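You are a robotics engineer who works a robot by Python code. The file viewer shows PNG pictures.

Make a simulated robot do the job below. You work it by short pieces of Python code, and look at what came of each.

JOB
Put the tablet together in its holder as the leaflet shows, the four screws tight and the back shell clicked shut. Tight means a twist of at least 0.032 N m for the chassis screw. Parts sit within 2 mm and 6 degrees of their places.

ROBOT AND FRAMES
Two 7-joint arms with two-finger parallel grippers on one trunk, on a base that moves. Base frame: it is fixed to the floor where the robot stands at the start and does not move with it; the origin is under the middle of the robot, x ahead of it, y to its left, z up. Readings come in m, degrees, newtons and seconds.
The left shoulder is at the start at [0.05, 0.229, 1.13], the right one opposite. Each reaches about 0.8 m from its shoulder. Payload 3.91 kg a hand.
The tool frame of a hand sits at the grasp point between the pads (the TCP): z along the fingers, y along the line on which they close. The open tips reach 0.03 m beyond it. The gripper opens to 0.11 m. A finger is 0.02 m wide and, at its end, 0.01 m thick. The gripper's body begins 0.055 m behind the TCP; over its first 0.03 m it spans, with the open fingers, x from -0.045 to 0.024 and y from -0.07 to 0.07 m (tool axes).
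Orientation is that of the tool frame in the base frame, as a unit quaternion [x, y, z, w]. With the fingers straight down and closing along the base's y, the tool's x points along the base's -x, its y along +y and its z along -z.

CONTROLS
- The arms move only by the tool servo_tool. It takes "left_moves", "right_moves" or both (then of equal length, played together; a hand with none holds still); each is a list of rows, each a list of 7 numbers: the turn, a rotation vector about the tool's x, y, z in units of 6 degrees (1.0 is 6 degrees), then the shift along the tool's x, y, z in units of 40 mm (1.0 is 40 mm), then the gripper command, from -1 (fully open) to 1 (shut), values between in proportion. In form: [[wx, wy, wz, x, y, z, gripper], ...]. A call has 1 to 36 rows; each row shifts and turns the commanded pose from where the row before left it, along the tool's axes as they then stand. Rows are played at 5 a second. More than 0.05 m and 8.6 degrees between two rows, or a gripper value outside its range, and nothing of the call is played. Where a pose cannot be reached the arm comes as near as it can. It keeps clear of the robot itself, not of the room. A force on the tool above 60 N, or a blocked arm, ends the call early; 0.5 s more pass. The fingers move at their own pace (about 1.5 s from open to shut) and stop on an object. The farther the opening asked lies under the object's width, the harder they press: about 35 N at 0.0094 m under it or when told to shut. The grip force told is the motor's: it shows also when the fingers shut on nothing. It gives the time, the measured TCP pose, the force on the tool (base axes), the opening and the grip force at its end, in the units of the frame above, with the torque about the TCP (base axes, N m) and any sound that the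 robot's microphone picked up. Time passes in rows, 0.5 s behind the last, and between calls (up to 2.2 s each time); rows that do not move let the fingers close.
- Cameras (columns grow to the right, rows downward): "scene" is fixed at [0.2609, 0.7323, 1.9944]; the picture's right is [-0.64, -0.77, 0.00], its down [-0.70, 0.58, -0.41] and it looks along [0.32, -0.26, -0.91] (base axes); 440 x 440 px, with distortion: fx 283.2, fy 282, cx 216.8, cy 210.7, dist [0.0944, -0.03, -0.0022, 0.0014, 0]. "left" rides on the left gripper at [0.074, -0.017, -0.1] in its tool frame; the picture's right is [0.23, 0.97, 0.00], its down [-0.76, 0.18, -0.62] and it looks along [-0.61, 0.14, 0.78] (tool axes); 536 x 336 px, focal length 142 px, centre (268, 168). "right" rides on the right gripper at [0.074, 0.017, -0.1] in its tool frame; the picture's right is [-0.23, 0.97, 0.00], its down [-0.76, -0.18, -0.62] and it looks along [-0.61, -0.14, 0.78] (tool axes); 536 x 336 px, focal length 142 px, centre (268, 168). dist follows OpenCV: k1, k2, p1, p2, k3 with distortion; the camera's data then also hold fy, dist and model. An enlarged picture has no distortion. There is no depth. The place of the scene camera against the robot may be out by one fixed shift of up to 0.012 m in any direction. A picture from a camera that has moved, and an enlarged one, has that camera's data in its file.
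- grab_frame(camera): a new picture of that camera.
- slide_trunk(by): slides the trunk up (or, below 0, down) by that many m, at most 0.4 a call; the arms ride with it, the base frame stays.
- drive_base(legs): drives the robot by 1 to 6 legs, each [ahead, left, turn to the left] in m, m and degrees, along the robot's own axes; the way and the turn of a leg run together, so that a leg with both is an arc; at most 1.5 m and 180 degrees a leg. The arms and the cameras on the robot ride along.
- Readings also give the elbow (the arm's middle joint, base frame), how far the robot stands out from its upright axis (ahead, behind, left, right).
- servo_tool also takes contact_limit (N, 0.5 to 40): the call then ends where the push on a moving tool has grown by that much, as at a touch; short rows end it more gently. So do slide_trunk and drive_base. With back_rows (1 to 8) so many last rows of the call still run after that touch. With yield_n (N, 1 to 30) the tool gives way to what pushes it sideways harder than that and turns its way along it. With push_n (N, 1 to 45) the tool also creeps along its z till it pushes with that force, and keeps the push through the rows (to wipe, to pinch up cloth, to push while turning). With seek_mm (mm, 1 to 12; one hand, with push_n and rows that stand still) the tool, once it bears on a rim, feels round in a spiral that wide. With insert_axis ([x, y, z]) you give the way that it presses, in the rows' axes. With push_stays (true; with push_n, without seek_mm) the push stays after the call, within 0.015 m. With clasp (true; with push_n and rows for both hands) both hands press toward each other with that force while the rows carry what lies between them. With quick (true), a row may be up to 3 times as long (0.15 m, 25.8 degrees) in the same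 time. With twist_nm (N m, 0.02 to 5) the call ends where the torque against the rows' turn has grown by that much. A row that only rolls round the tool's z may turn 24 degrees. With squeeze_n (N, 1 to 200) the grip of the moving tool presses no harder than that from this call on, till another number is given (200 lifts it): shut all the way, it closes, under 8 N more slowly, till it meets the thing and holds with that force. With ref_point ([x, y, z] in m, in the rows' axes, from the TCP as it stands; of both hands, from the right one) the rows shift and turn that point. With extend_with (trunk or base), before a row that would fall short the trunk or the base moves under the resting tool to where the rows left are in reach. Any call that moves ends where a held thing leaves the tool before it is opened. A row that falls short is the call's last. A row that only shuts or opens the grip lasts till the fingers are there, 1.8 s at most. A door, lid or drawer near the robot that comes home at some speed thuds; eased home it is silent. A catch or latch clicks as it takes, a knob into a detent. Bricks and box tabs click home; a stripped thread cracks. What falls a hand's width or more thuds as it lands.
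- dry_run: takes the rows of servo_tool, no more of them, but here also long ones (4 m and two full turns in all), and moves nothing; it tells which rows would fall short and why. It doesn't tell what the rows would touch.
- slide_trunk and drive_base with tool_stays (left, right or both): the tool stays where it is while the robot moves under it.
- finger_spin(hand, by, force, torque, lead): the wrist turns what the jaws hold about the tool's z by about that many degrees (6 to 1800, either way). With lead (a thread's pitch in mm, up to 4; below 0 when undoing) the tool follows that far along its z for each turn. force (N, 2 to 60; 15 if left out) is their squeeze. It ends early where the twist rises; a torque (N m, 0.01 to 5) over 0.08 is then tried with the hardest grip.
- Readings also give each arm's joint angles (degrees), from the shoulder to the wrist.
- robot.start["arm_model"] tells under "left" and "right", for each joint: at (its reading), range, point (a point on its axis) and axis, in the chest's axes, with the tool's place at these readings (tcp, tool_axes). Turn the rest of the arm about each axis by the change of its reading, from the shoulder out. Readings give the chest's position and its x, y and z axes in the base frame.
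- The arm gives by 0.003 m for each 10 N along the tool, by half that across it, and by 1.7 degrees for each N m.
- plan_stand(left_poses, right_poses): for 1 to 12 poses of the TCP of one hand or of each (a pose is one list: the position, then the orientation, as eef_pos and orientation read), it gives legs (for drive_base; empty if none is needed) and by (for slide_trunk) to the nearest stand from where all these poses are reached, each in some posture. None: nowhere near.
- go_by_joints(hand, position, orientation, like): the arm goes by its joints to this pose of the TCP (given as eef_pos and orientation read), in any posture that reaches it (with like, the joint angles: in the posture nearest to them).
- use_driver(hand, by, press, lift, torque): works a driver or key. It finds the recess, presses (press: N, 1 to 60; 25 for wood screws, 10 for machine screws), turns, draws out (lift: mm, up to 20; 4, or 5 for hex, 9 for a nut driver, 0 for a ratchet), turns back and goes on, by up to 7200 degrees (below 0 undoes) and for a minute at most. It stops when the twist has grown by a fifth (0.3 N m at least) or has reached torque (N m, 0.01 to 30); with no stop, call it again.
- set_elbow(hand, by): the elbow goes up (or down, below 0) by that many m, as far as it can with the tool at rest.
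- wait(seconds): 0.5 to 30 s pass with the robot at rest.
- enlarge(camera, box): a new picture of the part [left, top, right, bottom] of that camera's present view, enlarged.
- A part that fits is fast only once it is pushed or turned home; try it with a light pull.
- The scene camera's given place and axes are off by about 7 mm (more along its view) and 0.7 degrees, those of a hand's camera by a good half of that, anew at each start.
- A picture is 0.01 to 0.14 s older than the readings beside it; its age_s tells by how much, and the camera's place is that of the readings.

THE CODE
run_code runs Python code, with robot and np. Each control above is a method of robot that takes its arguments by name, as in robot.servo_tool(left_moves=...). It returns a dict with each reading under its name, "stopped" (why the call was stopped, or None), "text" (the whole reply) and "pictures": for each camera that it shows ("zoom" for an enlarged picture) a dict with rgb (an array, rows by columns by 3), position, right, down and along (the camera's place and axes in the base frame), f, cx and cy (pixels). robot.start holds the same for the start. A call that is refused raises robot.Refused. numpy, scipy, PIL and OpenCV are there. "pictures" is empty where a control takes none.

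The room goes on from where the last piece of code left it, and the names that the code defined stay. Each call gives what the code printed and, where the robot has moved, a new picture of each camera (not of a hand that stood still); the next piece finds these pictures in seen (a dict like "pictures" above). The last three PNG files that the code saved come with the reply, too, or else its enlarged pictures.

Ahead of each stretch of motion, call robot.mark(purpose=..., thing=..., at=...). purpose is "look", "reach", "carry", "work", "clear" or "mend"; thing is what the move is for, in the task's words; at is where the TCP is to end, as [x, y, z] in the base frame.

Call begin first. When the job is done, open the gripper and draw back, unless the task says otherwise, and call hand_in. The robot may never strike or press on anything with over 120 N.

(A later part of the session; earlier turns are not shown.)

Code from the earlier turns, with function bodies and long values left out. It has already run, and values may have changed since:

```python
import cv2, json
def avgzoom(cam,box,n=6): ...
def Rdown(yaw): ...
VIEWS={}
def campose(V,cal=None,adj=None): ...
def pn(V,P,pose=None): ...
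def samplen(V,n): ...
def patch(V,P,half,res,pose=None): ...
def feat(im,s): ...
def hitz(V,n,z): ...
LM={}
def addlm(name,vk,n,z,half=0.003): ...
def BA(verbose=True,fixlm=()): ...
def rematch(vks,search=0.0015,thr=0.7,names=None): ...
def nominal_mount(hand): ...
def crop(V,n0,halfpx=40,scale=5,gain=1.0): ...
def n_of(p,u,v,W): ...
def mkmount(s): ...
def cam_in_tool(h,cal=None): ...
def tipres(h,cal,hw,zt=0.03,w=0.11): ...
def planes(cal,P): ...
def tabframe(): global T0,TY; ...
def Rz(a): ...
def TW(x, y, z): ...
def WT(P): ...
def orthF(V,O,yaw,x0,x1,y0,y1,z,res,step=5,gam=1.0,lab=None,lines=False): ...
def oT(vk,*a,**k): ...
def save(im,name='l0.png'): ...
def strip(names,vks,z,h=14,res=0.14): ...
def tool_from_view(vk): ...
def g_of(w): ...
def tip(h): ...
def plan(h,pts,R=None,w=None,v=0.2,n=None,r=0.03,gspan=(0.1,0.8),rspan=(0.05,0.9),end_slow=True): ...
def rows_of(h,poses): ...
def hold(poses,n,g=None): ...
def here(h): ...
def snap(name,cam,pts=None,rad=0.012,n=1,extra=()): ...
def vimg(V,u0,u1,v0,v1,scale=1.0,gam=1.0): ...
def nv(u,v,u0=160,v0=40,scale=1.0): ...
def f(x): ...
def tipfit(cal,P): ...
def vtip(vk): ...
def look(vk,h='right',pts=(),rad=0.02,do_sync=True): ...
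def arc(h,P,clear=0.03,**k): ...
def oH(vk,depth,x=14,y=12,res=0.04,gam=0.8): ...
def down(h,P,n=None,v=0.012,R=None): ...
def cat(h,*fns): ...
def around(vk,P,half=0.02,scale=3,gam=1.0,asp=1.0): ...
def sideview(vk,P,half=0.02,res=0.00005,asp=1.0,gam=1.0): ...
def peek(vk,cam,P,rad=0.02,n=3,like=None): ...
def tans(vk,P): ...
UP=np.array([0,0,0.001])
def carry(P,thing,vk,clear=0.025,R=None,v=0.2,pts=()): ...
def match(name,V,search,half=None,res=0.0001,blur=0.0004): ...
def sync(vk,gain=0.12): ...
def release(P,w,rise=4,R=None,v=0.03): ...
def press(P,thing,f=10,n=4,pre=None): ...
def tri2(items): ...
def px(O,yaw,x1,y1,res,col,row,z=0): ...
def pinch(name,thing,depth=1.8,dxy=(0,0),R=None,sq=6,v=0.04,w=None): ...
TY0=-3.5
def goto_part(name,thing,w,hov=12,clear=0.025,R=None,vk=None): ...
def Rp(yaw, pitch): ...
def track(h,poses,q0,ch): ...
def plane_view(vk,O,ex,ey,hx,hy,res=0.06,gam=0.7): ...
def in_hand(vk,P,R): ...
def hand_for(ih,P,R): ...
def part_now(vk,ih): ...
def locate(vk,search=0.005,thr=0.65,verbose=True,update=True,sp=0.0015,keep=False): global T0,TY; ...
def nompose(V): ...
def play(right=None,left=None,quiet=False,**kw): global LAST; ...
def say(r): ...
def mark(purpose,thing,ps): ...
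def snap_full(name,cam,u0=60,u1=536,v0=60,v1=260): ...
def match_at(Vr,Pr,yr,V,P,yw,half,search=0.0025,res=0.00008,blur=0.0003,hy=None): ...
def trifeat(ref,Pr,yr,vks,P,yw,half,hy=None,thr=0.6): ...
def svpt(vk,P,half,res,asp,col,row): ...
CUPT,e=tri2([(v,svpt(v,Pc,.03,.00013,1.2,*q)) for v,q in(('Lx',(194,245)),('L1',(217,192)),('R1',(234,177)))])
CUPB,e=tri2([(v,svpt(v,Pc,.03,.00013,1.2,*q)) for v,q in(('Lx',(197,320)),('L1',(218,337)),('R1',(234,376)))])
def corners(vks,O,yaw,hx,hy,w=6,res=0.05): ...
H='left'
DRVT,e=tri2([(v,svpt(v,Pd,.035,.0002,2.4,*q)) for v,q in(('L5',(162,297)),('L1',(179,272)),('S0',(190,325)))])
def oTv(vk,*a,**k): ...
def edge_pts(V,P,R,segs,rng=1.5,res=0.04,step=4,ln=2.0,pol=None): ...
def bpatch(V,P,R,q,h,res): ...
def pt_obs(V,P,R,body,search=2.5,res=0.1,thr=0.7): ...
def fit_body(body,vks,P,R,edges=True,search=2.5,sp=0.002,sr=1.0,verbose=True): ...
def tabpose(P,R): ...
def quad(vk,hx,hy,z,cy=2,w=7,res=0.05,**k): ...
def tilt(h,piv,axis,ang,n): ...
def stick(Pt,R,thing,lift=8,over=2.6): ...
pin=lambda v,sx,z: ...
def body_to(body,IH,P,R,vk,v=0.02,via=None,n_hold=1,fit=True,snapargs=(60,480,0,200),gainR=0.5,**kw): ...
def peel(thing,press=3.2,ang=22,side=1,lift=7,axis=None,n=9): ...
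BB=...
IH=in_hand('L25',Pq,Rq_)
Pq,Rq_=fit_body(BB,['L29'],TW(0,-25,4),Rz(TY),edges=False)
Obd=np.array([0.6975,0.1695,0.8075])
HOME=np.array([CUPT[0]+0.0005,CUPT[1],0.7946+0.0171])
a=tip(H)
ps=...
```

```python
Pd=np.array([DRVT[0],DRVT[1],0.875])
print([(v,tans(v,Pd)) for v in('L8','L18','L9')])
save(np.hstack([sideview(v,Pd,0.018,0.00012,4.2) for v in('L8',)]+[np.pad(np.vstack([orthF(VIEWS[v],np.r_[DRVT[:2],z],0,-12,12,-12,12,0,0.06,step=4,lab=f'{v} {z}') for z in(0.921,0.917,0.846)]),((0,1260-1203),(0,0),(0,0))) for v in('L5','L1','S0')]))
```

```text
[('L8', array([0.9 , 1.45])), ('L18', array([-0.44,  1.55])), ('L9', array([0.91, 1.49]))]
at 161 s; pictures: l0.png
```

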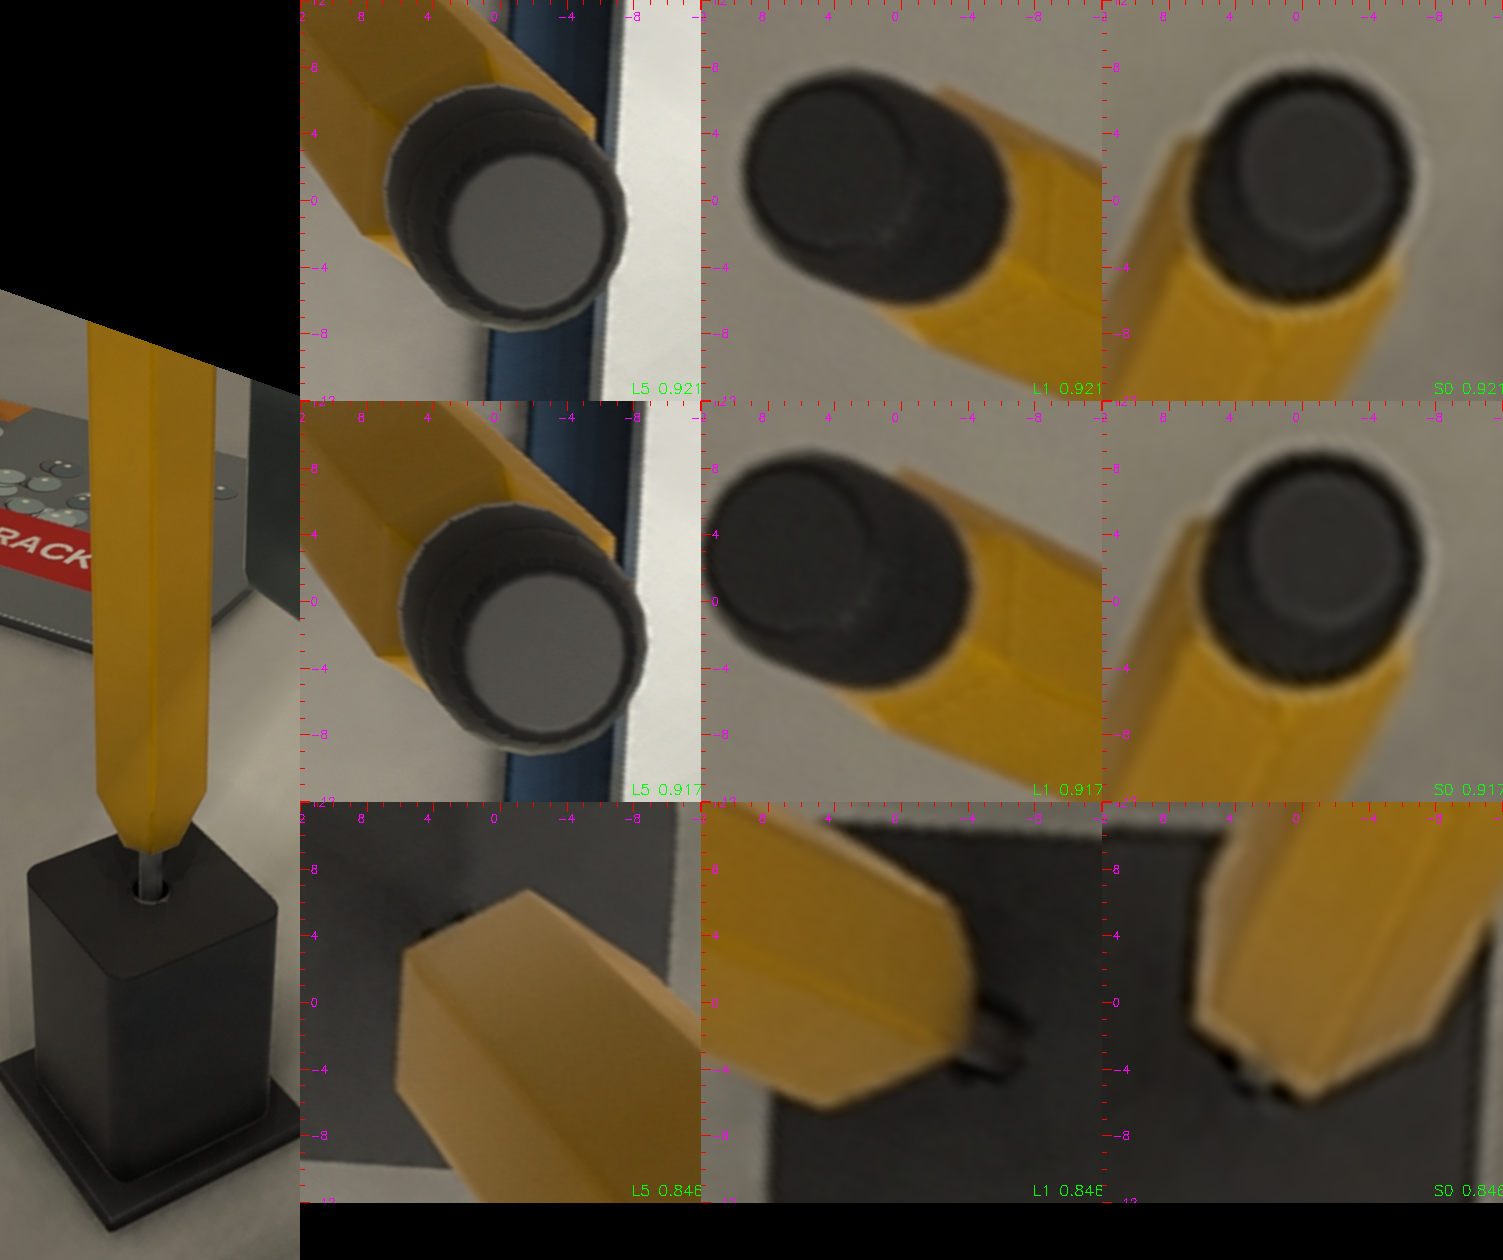

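```python
a=tip(H)
ps=cat(H,lambda:down(H,a-0.6*UP,n=1),lambda:hold(here(H),2,g_of(0.027))[1:],lambda:plan(H,[[a[0],a[1],0.87],[0.65,0.587,0.965],[DRVT[0],DRVT[1],0.965],[DRVT[0],DRVT[1],0.94]],R=Rdown(TY0),r=0.04,v=0.18))
mark('clear','suction lifter',hold(ps,0)); r=play(left=hold(ps,1))
snap_full('L30','left',0,400,0,190); locate('L30'); sync('L30')
save(orthF(VIEWS['L30'],DRVT,TY0,-26,12,-14,14,0,0.08,step=4))
```

```text
left t 164.1 tip [574.3 579.8 940. ] read-cmd [-1.  -1.3 -0.4] [ 0.2  0.1 -0.1] F [0.0, 0.1, 0.5] T [0.01, 0.01, 0.03] w 0.0266 gf 0.0
L30 20 lm med 0.79 bad ['o3'] adj [ 0.04  0.08 -0.08] [ 0.  -0.9  0.3] frame 4 [ 0.05 -0.19] 0.02 updated
sync left [ 0.79 -1.03  0.52] [ 0.19 -0.04 -0.06]
at 164 s; pictures: scene, left, l0.png
```

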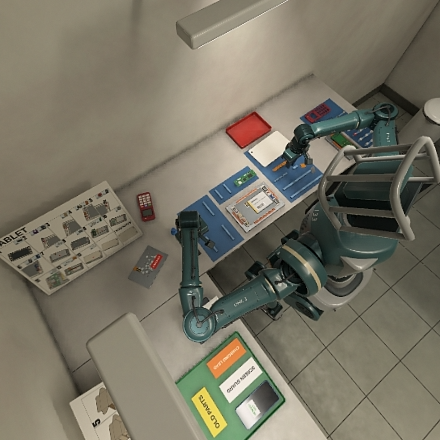

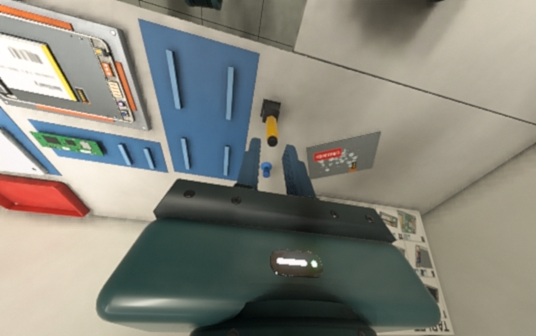

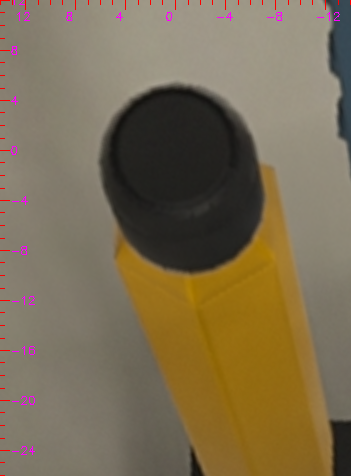

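```python
H='right'
BRD=Obd+Rz(TY0)@np.array([10.5,1.65,-0.1])/1000; YB=TY0+90.33
a=tip(H); Pt=BRD+14*UP
ps=hold(plan(H,[Pt+[0,0,0.035],Pt],R=Rdown(YB-180),w=0.046,r=0.04,v=0.15,rspan=(0,0.85)),1)
print(len(ps),robot.dry_run(right_moves=rows_of(H,ps))['text'])
mark('reach','main board (step 9)',ps); r=play(ps)
snap_full('R39','right',60,500,0,200); locate('R39'); sync('R39')
save(orthF(VIEWS['R39'],BRD,YB,-62,62,-28,28,0,0.12,step=10))
```

```text
28 every row is in reach
right t 169.8 tip [708.1 170.5 821.4] read-cmd [-1.2 -1.3 -0.5] [-0.1  0.5  0.3] F [-0.1, 0.4, -0.9] T [0.01, -0.02, 0.01] w 0.0458 gf 0.1
R39 7 lm med 0.58 bad ['fnotch'] adj [ 0.01  0.05 -0.11] [0.5 1.9 0.4] frame 4 [-0.24  0.29] -0.03 updated
sync right [ 0.3  -0.07 -0.18] [-0.2   0.58  0.19]
at 170 s; pictures: scene, right, l0.png
```

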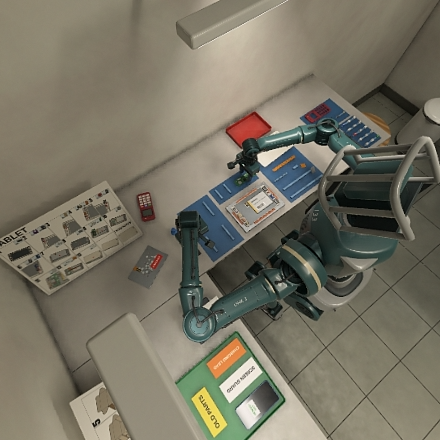

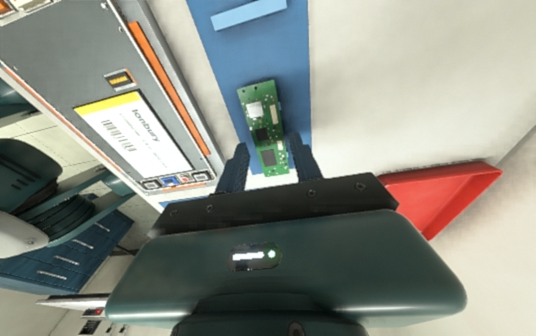

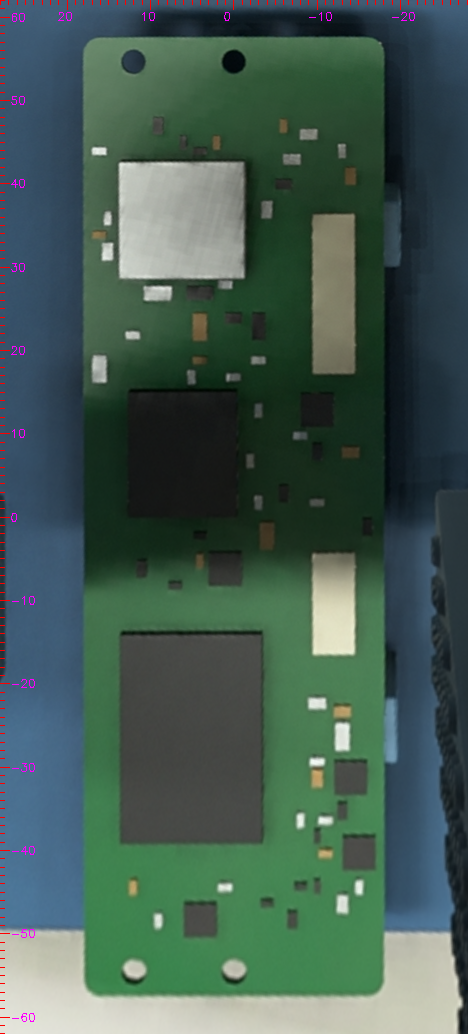

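```python
sync('R39',0.6)
BM=dict(ref='R39',pose=(BRD.copy(),Rz(YB)),pts=[(45,8,0.2),(45,-8,0.2),(22,-1,0.2),(-46,3,0.3),(-44,-10,0.2),(-26,-12,0.2),(-5,0,0.3),(8,-11,0.3),(54.6,6,0),(-54.6,6,0),(33,15,0.2),(0,-3,0.2)],h=4)
ps=hold(hold(plan(H,[BRD-0.9*UP],R=Rdown(YB-180),v=0.03),1),1,1.0); mark('reach','main board (step 9)',ps); r=play(ps,squeeze_n=8)
for k in('p1','p2','p3'): LM[k]['gone']=True
snap_full('R40','right',60,500,0,200); locate('R40',update=False); sync('R40')
Pq,Rq_=fit_body(BM,['R40'],BRD,Rz(YB),edges=False); IH=in_hand('R40',Pq,Rq_); print(IH[0]*1000)
save(oH('R40',0.9,30,30,0.1))
```

```text
sync right [0. 0. 0.] [-0.17  0.51  0.17]
right t 171.8 tip [708.1 170.5 806.5] read-cmd [-2.  -0.  -0.5] [-0.  -0.2 -0.3] F [0.2, -1.0, -0.3] T [-0.01, -0.01, 0.0] w 0.0358 gf 6.9
R40 5 lm med 0.7 bad ['o2'] adj [ 0.02 -0.03 -0.04] [ 1.5 -0.1 -0.5] frame 3 [-0.49 -0.2 ] -0.02 
sync right [-1.03  0.   -0.43] [-0.05 -0.12 -0.35]
fit [(12, 0)] med 0.34 moved [-1.11  0.03  0.18] [ 0.14 -0.27 -0.39] sd [0.03 0.07 0.16] [0.14 0.33 0.04]
[ 0.02326868 -0.07141605 -1.51687477]
at 172 s; pictures: scene, right, l0.png
```

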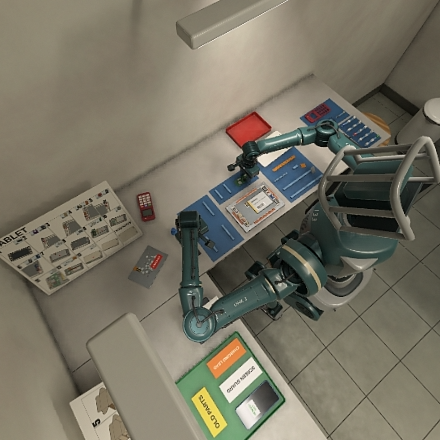

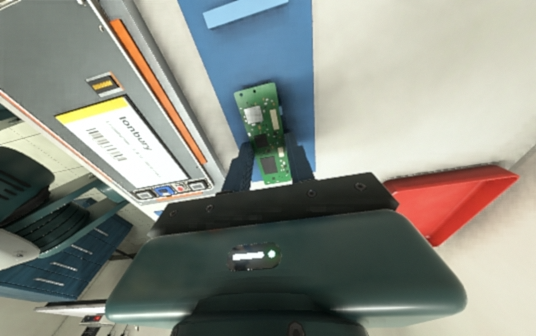

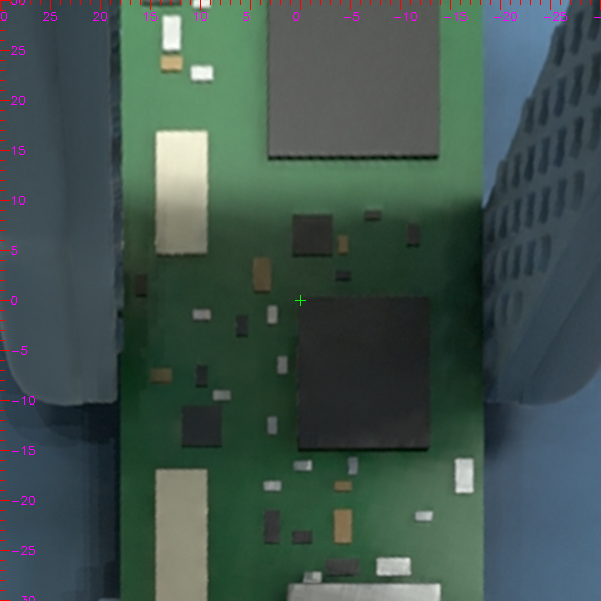

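```python
Pt,Rt=hand_for(IH,TW(0,60.1,11),Rz(TY))
ps=hold(arc(H,Pt,R=Rt,clear=0.016,v=0.12,rspan=(0.06,0.9)),1); print(len(ps),robot.dry_run(right_moves=rows_of(H,ps))['text'])
mark('carry','main board (step 9)',ps); r=play(ps)
snap_full('R41','right',20,536,0,200); locate('R41'); sync('R41',0.3)
Pq,Rq_=fit_body(BM,['R41'],*part_now('R41',IH),edges=False,sp=0.001,sr=0.5); print(tabpose(Pq,Rq_),tabpose(*part_now('R41',IH)))
save(oT('R41',-66,66,10,110,0.9,0.15,step=10))
```

```text
28 every row is in reach
right t 177.5 tip [572.  292.3 820.6] read-cmd [-0.7 -0.1  0.7] [ 0.3 -0.2  0.3] F [0.0, 0.0, -0.1] T [0.02, -0.01, -0.01] w 0.0358 gf 7.0
R41 16 lm med 0.83 bad ['o5', 'fnotch'] adj [ 0.01  0.04 -0.08] [ 1.5  1.2 -0. ] frame 6 [ 0.07 -0.22] 0.03 updated
sync right [ 0.9  -0.53  0.39] [ 0.3  -0.16  0.18]
fit [(12, 0)] med 0.39 moved [-0.04  0.03 -0.11] [ 0.11  0.1  -0.03] sd [0.08 0.04 0.18] [0.29 0.14 0.04]
(array([ 0.83, 59.86, 11.28]), array([ 0.41, -0.03,  0.12])) (array([ 0.87, 59.83, 11.39]), array([ 0.31, -0.14,  0.15]))
at 178 s; pictures: scene, right, l0.png
```

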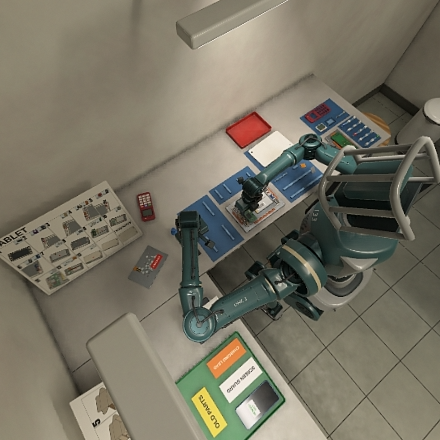

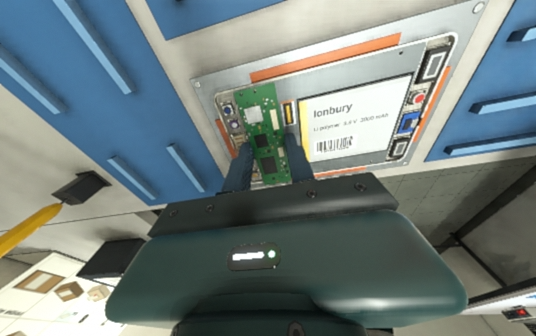

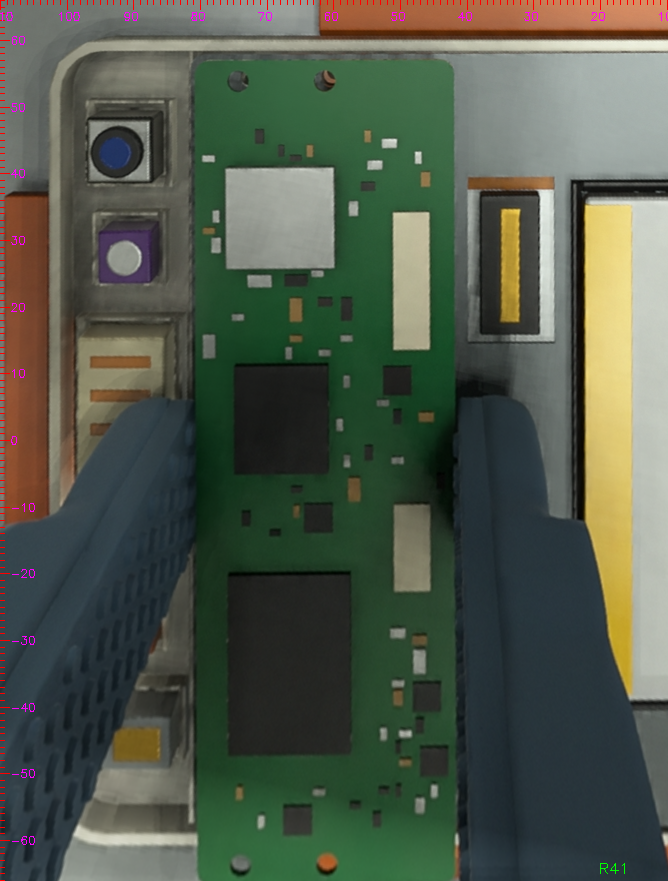

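```python
r,Pq,Rq_=body_to(BM,IH,TW(0.3,60.0,5.4),Rz(TY),'R42',v=0.012,n_hold=2,snapargs=(20,536,0,200),gainR=0.3)
print(tans('R42',TW(54.6,72,5)))
save(np.hstack([oTv('R42',sx*54.7-7,sx*54.7+7,56,84,z,0.06,step=2) for sx,z in((1,5.4),(1,1.7),(-1,5.4))]))
```

```text
right t 178.8 tip [572.3 292.  815. ] read-cmd [-0.2  1.4  0.1] [ 0.3 -0.2  0.3] F [-0.8, 0.0, 0.0] T [0.0, 0.01, 0.0] w 0.0358 gf 6.9
R42 16 lm med 0.79 bad ['o5', 'fnotch'] adj [ 0.02  0.03 -0.08] [ 0.7  0.2 -0.4] frame 6 [0.03 0.03] -0.01 updated
sync right [ 0.19  0.79 -0.36] [ 0.33 -0.14  0.14]
fit [(12, 0)] med 0.31 moved [0.04 0.01 0.05] [ 0.07  0.02 -0.04] sd [0.07 0.04 0.17] [0.26 0.14 0.04]
 body [ 0.44 60.79  5.09] [ 0.41 -0.09  0.12]
[-0.16  0.21]
at 179 s; pictures: scene, right, l0.png
```

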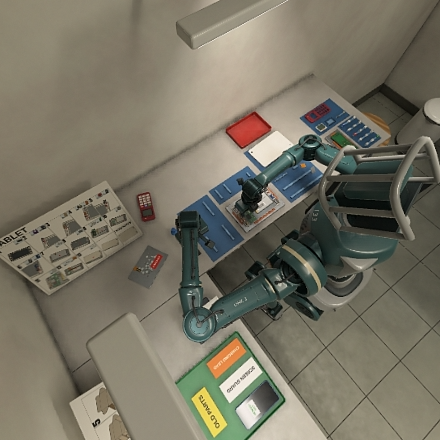

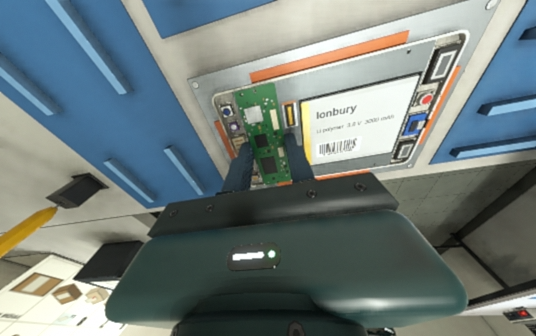

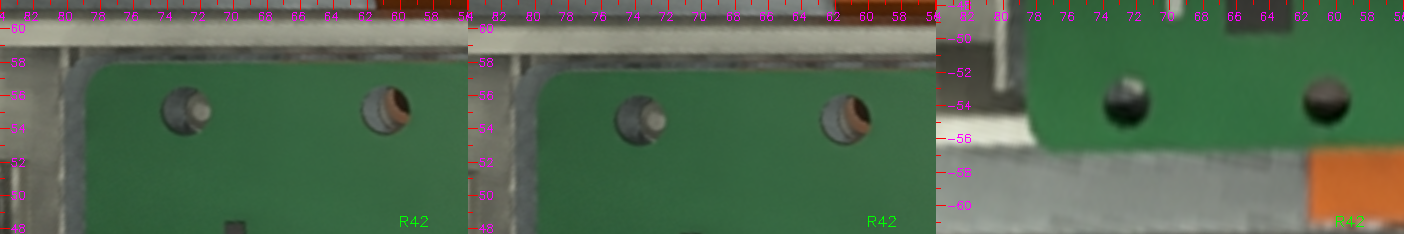

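```python
a=tip(H); ps=hold(down(H,a+Rz(TY)@np.array([-0.35,-0.55,0.0])/1000,n=1),2); r=play(ps)
snap_full('R43','right',20,536,0,200); locate('R43'); sync('R43',0)
Pq,Rq_=fit_body(BM,['R43'],*part_now('R43',IH),edges=False,sp=0.001,sr=0.5); print(tabpose(Pq,Rq_))
save(np.hstack([oTv('R43',sx*54.7-7,sx*54.7+7,56,84,z,0.06,step=2) for sx,z in((1,5.1),(-1,5.1))]))
```

```text
right t 179.5 tip [572.1 292.2 814.6] read-cmd [-1.   0.7  0.6] [ 0.2 -0.2  0.2] F [-0.3, 0.4, 0.5] T [-0.04, 0.0, 0.02] w 0.0358 gf 6.6
R43 16 lm med 0.85 bad ['o5', 'fnotch'] adj [-0.1   0.07 -0.05] [1.3 0.4 0.2] frame 6 [-0.02 -0.04] 0.01 updated
sync right [-0.26 -0.22  0.04] [ 0.23 -0.14  0.11]
fit [(12, 0)] med 0.53 moved [-0.03  0.05 -0.09] [ 0.17  0.1  -0.06] sd [0.07 0.03 0.16] [0.29 0.14 0.04]
(array([-0.2 , 60.07,  4.99]), array([ 0.5 , -0.05,  0.1 ]))
at 180 s; pictures: scene, l0.png
```

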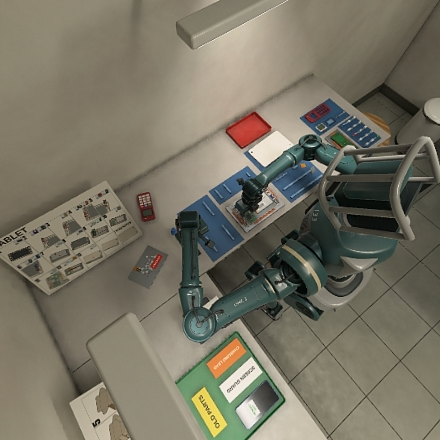

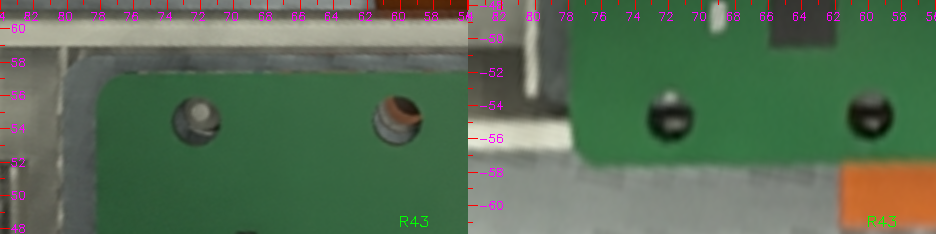

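```python
a=tip(H); ps=cat(H,lambda:hold(here(H),2,g_of(0.040))[1:],lambda:plan(H,[a+6*UP],n=2)); mark('clear','main board (step 9)',ps); r=play(ps)
snap_full('R44','right',20,536,0,200); locate('R44'); sync('R44')
Pq,Rq_=fit_body(BM,['R44'],TW(0,60.1,1.8),Rz(TY),edges=False,sp=0.003,sr=2); print(tabpose(Pq,Rq_))
save(np.hstack([oTv('R44',sx*54.7-7,sx*54.7+7,56,84,1.75,0.06,step=2) for sx in(1,-1)]))
Osc=np.array([0.601,0.033,0.809])
peek('Sx','scene',Osc,n=3)
save(np.vstack([orthF(VIEWS[v],Osc,TY0,-8,8,-44,46,0,0.07,step=5,lab=v) for v in('R38','R19','R1','L11')]),'l1.png'); print([tans(v,Osc) for v in('R38','R19','R1','L11')])
```

```text
right t 180.9 tip [571.9 292.  820.7] read-cmd [-1.2  0.2  0. ] [-0.  -0.  -0.2] F [0.1, -0.1, 0.1] T [-0.01, -0.01, 0.01] w 0.0404 gf 0.0
R44 17 lm med 0.84 bad ['o3', 'o5', 'fnotch'] adj [0.07 0.05 0.09] [ 1.5  0.8 -1.2] frame 6 [0.04 0.03] -0.02 updated
sync right [-0.31  0.4   0.38] [-0.01  0.06 -0.17]
fit [(11, 0)] med 0.33 moved [-0.11  0.31 -0.17] [-0.18  0.04 -0.06] sd [0.09 0.04 0.22] [0.43 0.19 0.05]
(array([-0.13, 60.4 ,  1.63]), array([-0.18,  0.03, -0.06]))
[array([0.37, 0.08]), array([0.35, 0.09]), array([ 0.17, -0.32]), array([ 0.78, -1.14])]
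at 181 s; pictures: scene, right, l0.png, l1.png
```

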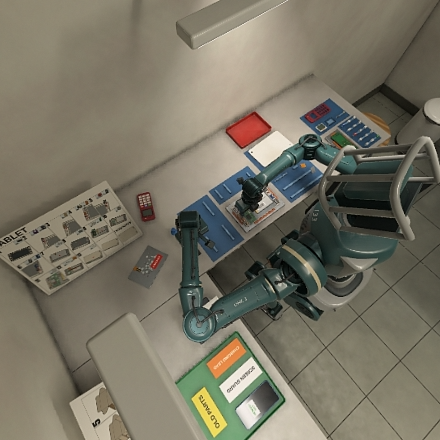

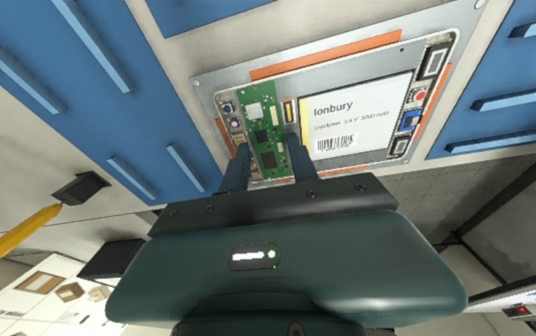

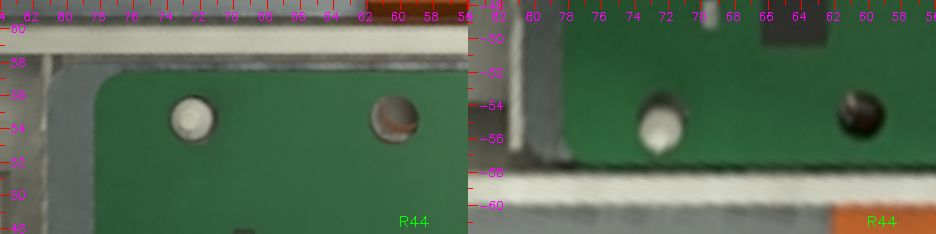

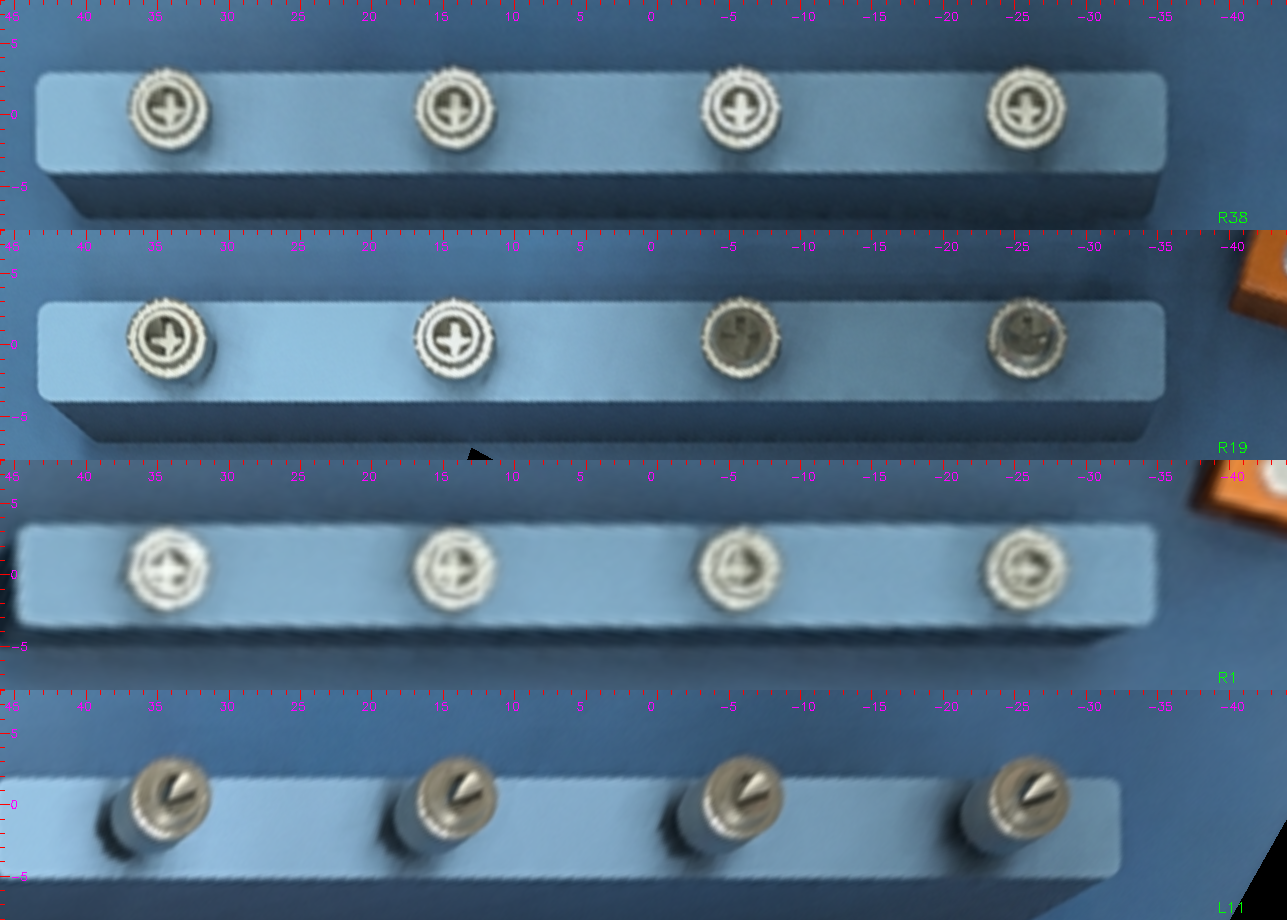

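```python
SCR=[Osc+Rz(TY0)@np.array([0.35,y,0.1])/1000 for y in(34.15,14.15,-5.85,-25.85)]
peek('Rx','right',SCR[0],0.015,like='R44',n=5); print(tans('Rx',SCR[0]),tans('L26',SCR[0]))
def prof(vk,P,half=0.007,res=0.00002):
    """vertical plane through P, facing the camera: heights read directly"""
    V=VIEWS[vk]; c=campose(V)[1]; d=P-c; d[2]=0; d/=np.linalg.norm(d); rt=np.cross(d,[0,0,1.])
    a=np.arange(-half,half,res); A,B_=np.meshgrid(a,-a); im=np.ascontiguousarray(samplen(V,pn(V,P+A[...,None]*rt+B_[...,None]*np.array([0,0,1.])))[0].astype(np.uint8))
    for t in range(-int(half*1000),int(half*1000)+1):
        r_=int(round((half-t/1000)/res)); cv2.line(im,(0,r_),(8,r_),(255,0,0),1); cv2.putText(im,str(t),(10,r_+4),0,0.38,(255,0,255),1); cv2.line(im,(r_,0),(r_,8),(255,0,0),1)
    return im
save(np.hstack([prof(v,SCR[0],0.008,0.00003) for v in('Rx','L26','L29')]))
```

```text
[-0.2  -1.38] [ 0.73 -0.69]
at 181 s; pictures: l0.png
```

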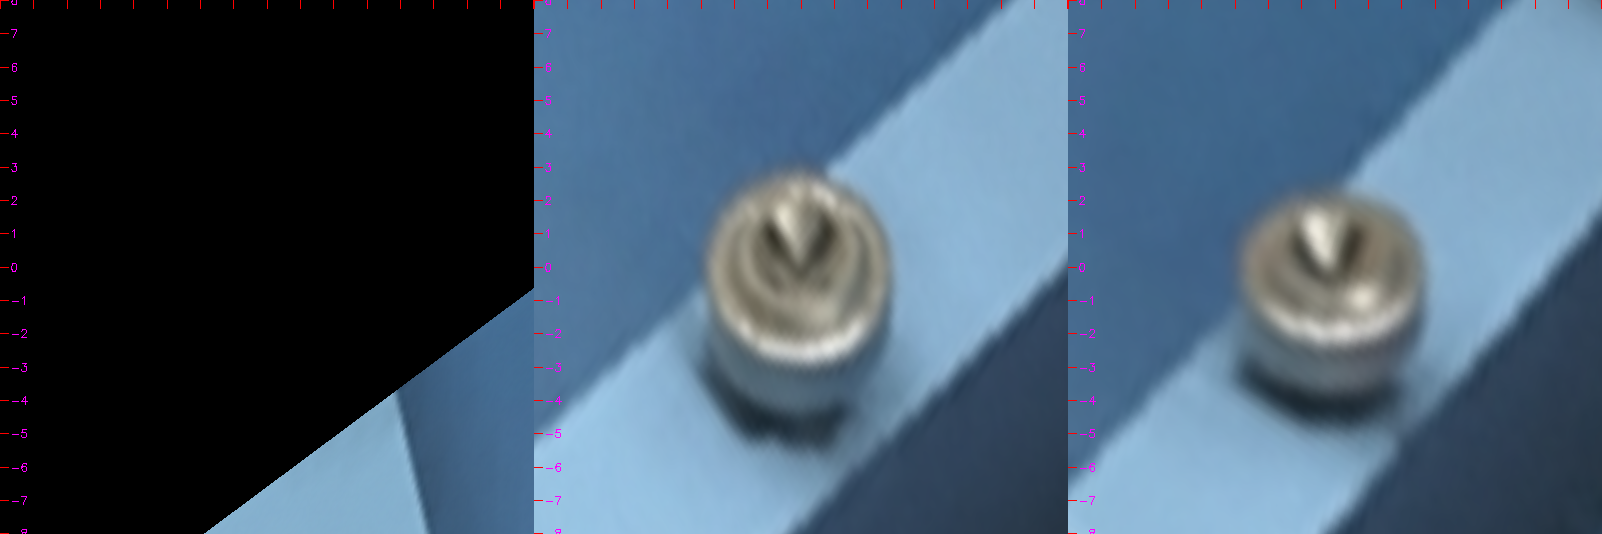

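```python
YS=TY0-90
def goto_screw(i,vk,clear=0.02):
    ps=hold(arc(H,SCR[i]+6*UP,R=Rdown(YS),clear=clear,w=0.013,gspan=(0.2,0.8),v=0.18),1); mark('reach','screw (step 10)',ps); play(ps)
    snap_full(vk,H,20,536,0,200); locate(vk,update=False); sync(vk,0.25)
goto_screw(0,'R45')
save(np.hstack([orthF(VIEWS['R45'],SCR[0],YS,-8,8,-8,8,0,0.04,step=2)]))
```

```text
right t 186.7 tip [603.4  67.1 815.1] read-cmd [-2.3 -0.7  0.3] [-0.  -0.3 -0.3] F [0.7, 0.0, 0.4] T [0.0, -0.03, 0.01] w 0.0136 gf 0.0
R45 13 lm med 0.96 bad ['o8', 'railS'] adj [-0.04 -0.07  0.05] [ 0.5  1.5 -1. ] frame 3 [ 0.11 -0.04] 0.01 
sync right [-0.63 -0.43 -0.77] [-0.14 -0.36 -0.33]
at 187 s; pictures: scene, right, l0.png
```

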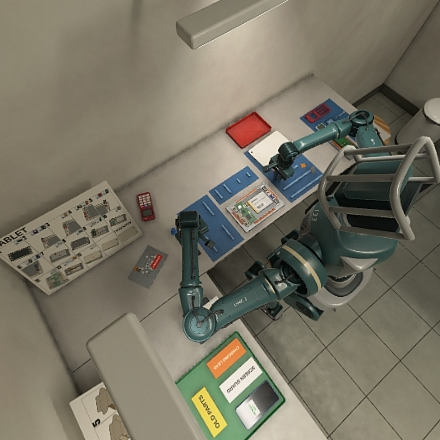

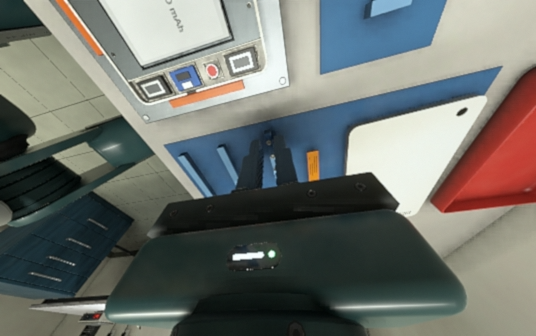

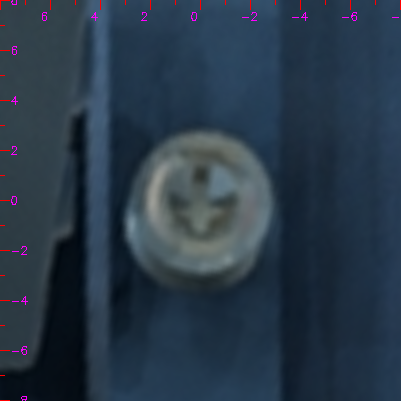

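```python
ps=hold(plan(H,[SCR[0]-1.25*UP],R=Rdown(YS),v=0.02),1); mark('reach','screw (step 10)',ps); r=play(ps)
snap_full('R46','right',20,536,0,200); locate('R46',update=False); sync('R46',0.1); print((tip(H)-SCR[0])@Rz(YS)*1000)
save(np.hstack([orthF(VIEWS['R46'],SCR[0],YS,-8,8,-8,8,0,0.04,step=2)]))
```

```text
right t 187.8 tip [603.4  67.1 807.8] read-cmd [-1.2 -0.4  1.1] [-0.  -0.3 -0.3] F [0.2, 0.1, 0.3] T [0.06, 0.02, -0.02] w 0.0136 gf 0.0
R46 11 lm med 0.7 bad [] adj [-0.03 -0.07  0.02] [0.  1.8 0.2] frame 3 [ 0.12 -0.03] 0.01 
sync right [0.18 0.24 0.21] [-0.17 -0.36 -0.37]
[-0.24678215  0.16110207 -1.04032144]
at 188 s; pictures: scene, right, l0.png
```

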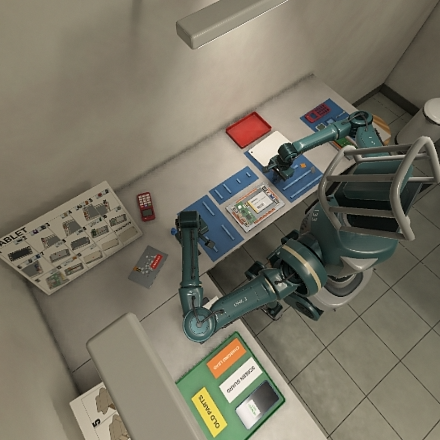

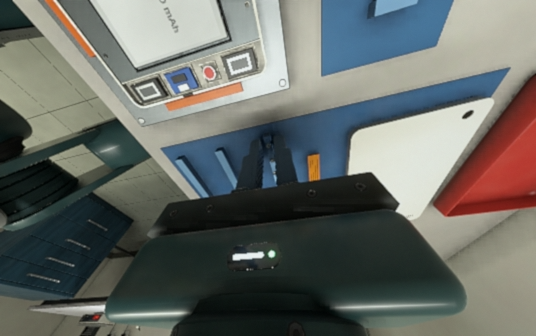

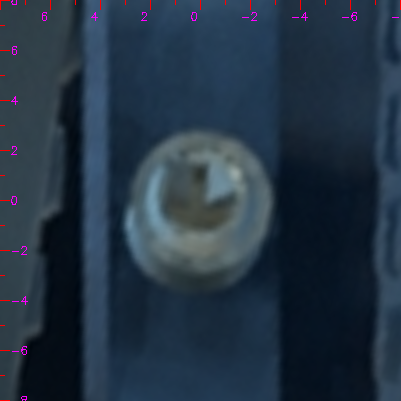

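```python
a=tip(H); ps=hold(down(H,a-0.3*UP,n=1),3,g_of(0.0032)); r=play(ps,squeeze_n=12)
snap_full('R47','right',20,536,0,200); locate('R47',update=False); sync('R47',0.1); print((tip(H)-SCR[0])@Rz(YS)*1000)
save(np.hstack([oH('R47',1.3,8,8,0.04)]))
```

```text
right t 189.1 tip [603.6  67.3 807.8] read-cmd [-1.2 -0.7  1. ] [ 0.1 -0.   0.1] F [0.2, 0.1, 0.2] T [-0.02, -0.01, -0.01] w 0.0053 gf 5.4
R47 12 lm med 0.77 bad ['o7', 'o8'] adj [-0.05 -0.04  0.03] [ 1.3  0.6 -0.4] frame 3 [ 0.14 -0.01] 0.01 
sync right [0.05 0.11 0.13] [ 0.08 -0.02  0.03]
[-0.35715599  0.20220133 -1.20647306]
at 189 s; pictures: scene, right, l0.png
```

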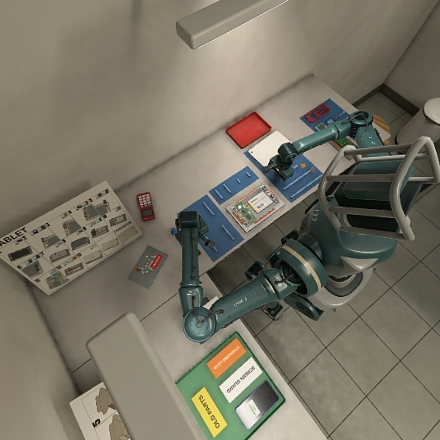

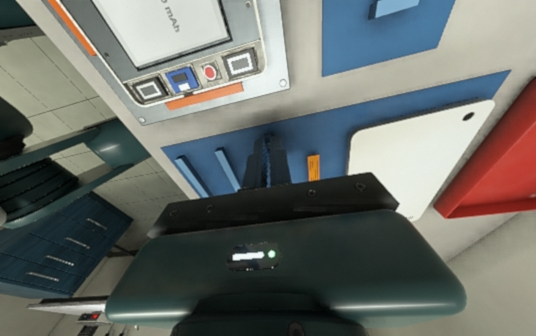

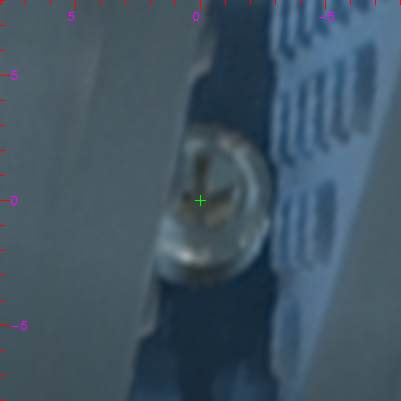

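```python
def screw_carry(x,y,vk,z=9):
    a=tip(H); Pt=TW(x,y,z)
    ps=cat(H,lambda:plan(H,[a+7*UP],n=3),lambda:hold(plan(H,[[a[0],a[1],0.83],[Pt[0],Pt[1],0.83],Pt],R=Rdown(TY-90),r=0.02,v=0.15),1))
    mark('carry','screw (step 10)',ps); play(ps)
    snap_full(vk,H,20,536,0,200); locate(vk); sync(vk,0.2); print(WT(tip(H)))
screw_carry(54.65,-59.8,'R48')
peek('Lx','left',tip(H),0.015,like='L30',n=4); peek('Sx','scene',tip(H),n=4); print(tans('Lx',tip(H)))
save(np.hstack([oH('R48',1.3,12,8,0.04),cv2.resize(prof('Lx',tip(H),0.012,0.00004),(601,601))]))
```

```text
right t 191.4 tip [619.5 169.2 820.1] read-cmd [-0.6 -1.4  1.3] [ 0.1 -0.1 -0.1] F [-0.9, 0.4, -0.2] T [0.0, 0.0, -0.01] w 0.0054 gf 6.1
R48 8 lm med 0.62 bad ['o2', 'o3', 'fnotch'] adj [-0.    0.11 -0.  ] [ 0.6  1.9 -0.2] frame 3 [ 0.11 -0.03] -0.0 
sync right [ 0.25 -0.62  0.78] [ 0.11 -0.07 -0.08]
[ 54.93954951 -60.40367502   9.78106488]
[ 0.57 -1.5 ]
at 191 s; pictures: scene, right, l0.png
```

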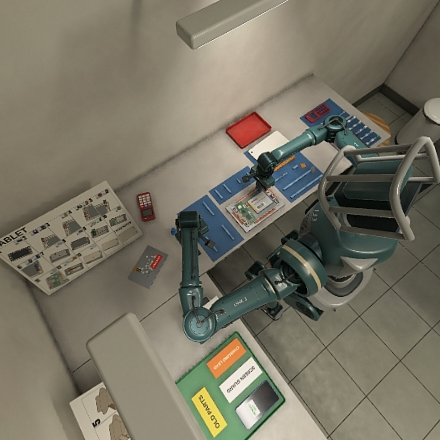

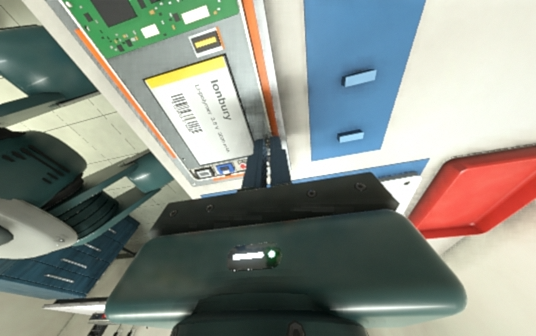

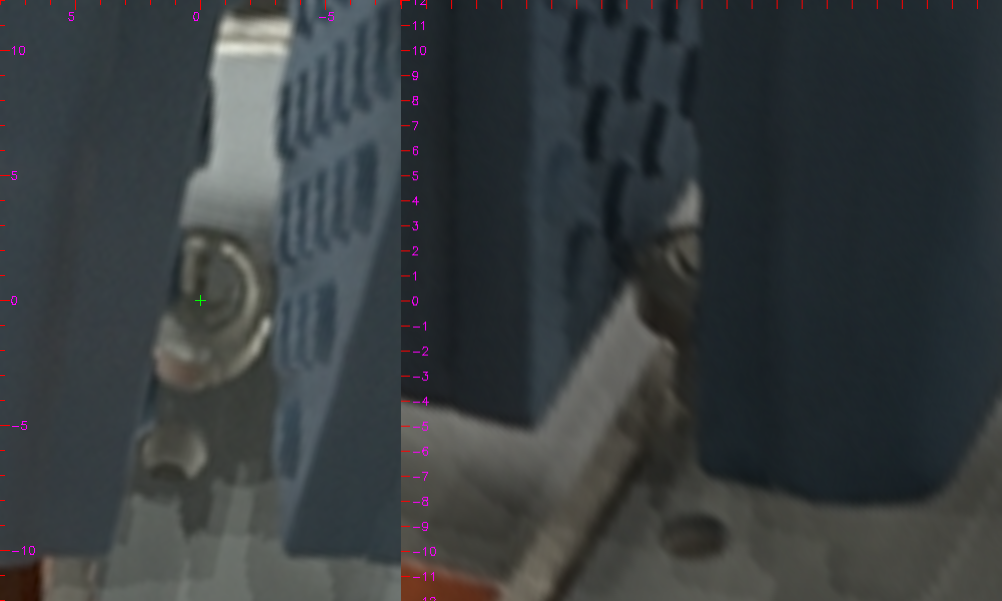

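```python
def sharp(vk,cam='right',n=6):
    V=VIEWS[vk]; P=vtip(vk)[0]; uv=pn(V,P)*142+[268,168]; t=avgzoom(cam,[int(uv[0])-44,int(uv[1])-30,int(uv[0])+45,int(uv[1])+26],n); VIEWS[vk+'s']=dict(V,tiles=[t])
def stretch(im,lo=1,hi=99.5):
    a,b=np.percentile(im,[lo,hi]); return np.clip((im.astype(float)-a)/(b-a)*255,0,255).astype(np.uint8)
def screw_view(vk,zs,depth=1.2):
    sharp(vk); d=WT(vtip(vk)[0])[2]-zs
    return np.hstack([stretch(oH(vk+'s',depth,6,5,0.025)),stretch(oH(vk+'s',-d,6,5,0.025))])
peek('Lx','left',tip(H),0.015,like='L30',n=10)
save(np.hstack([screw_view('R48',0.85),stretch(cv2.resize(prof('Lx',tip(H)-3*UP,0.009,0.00004),(481,481)))]))
```

```text
at 191 s; pictures: l0.png
```

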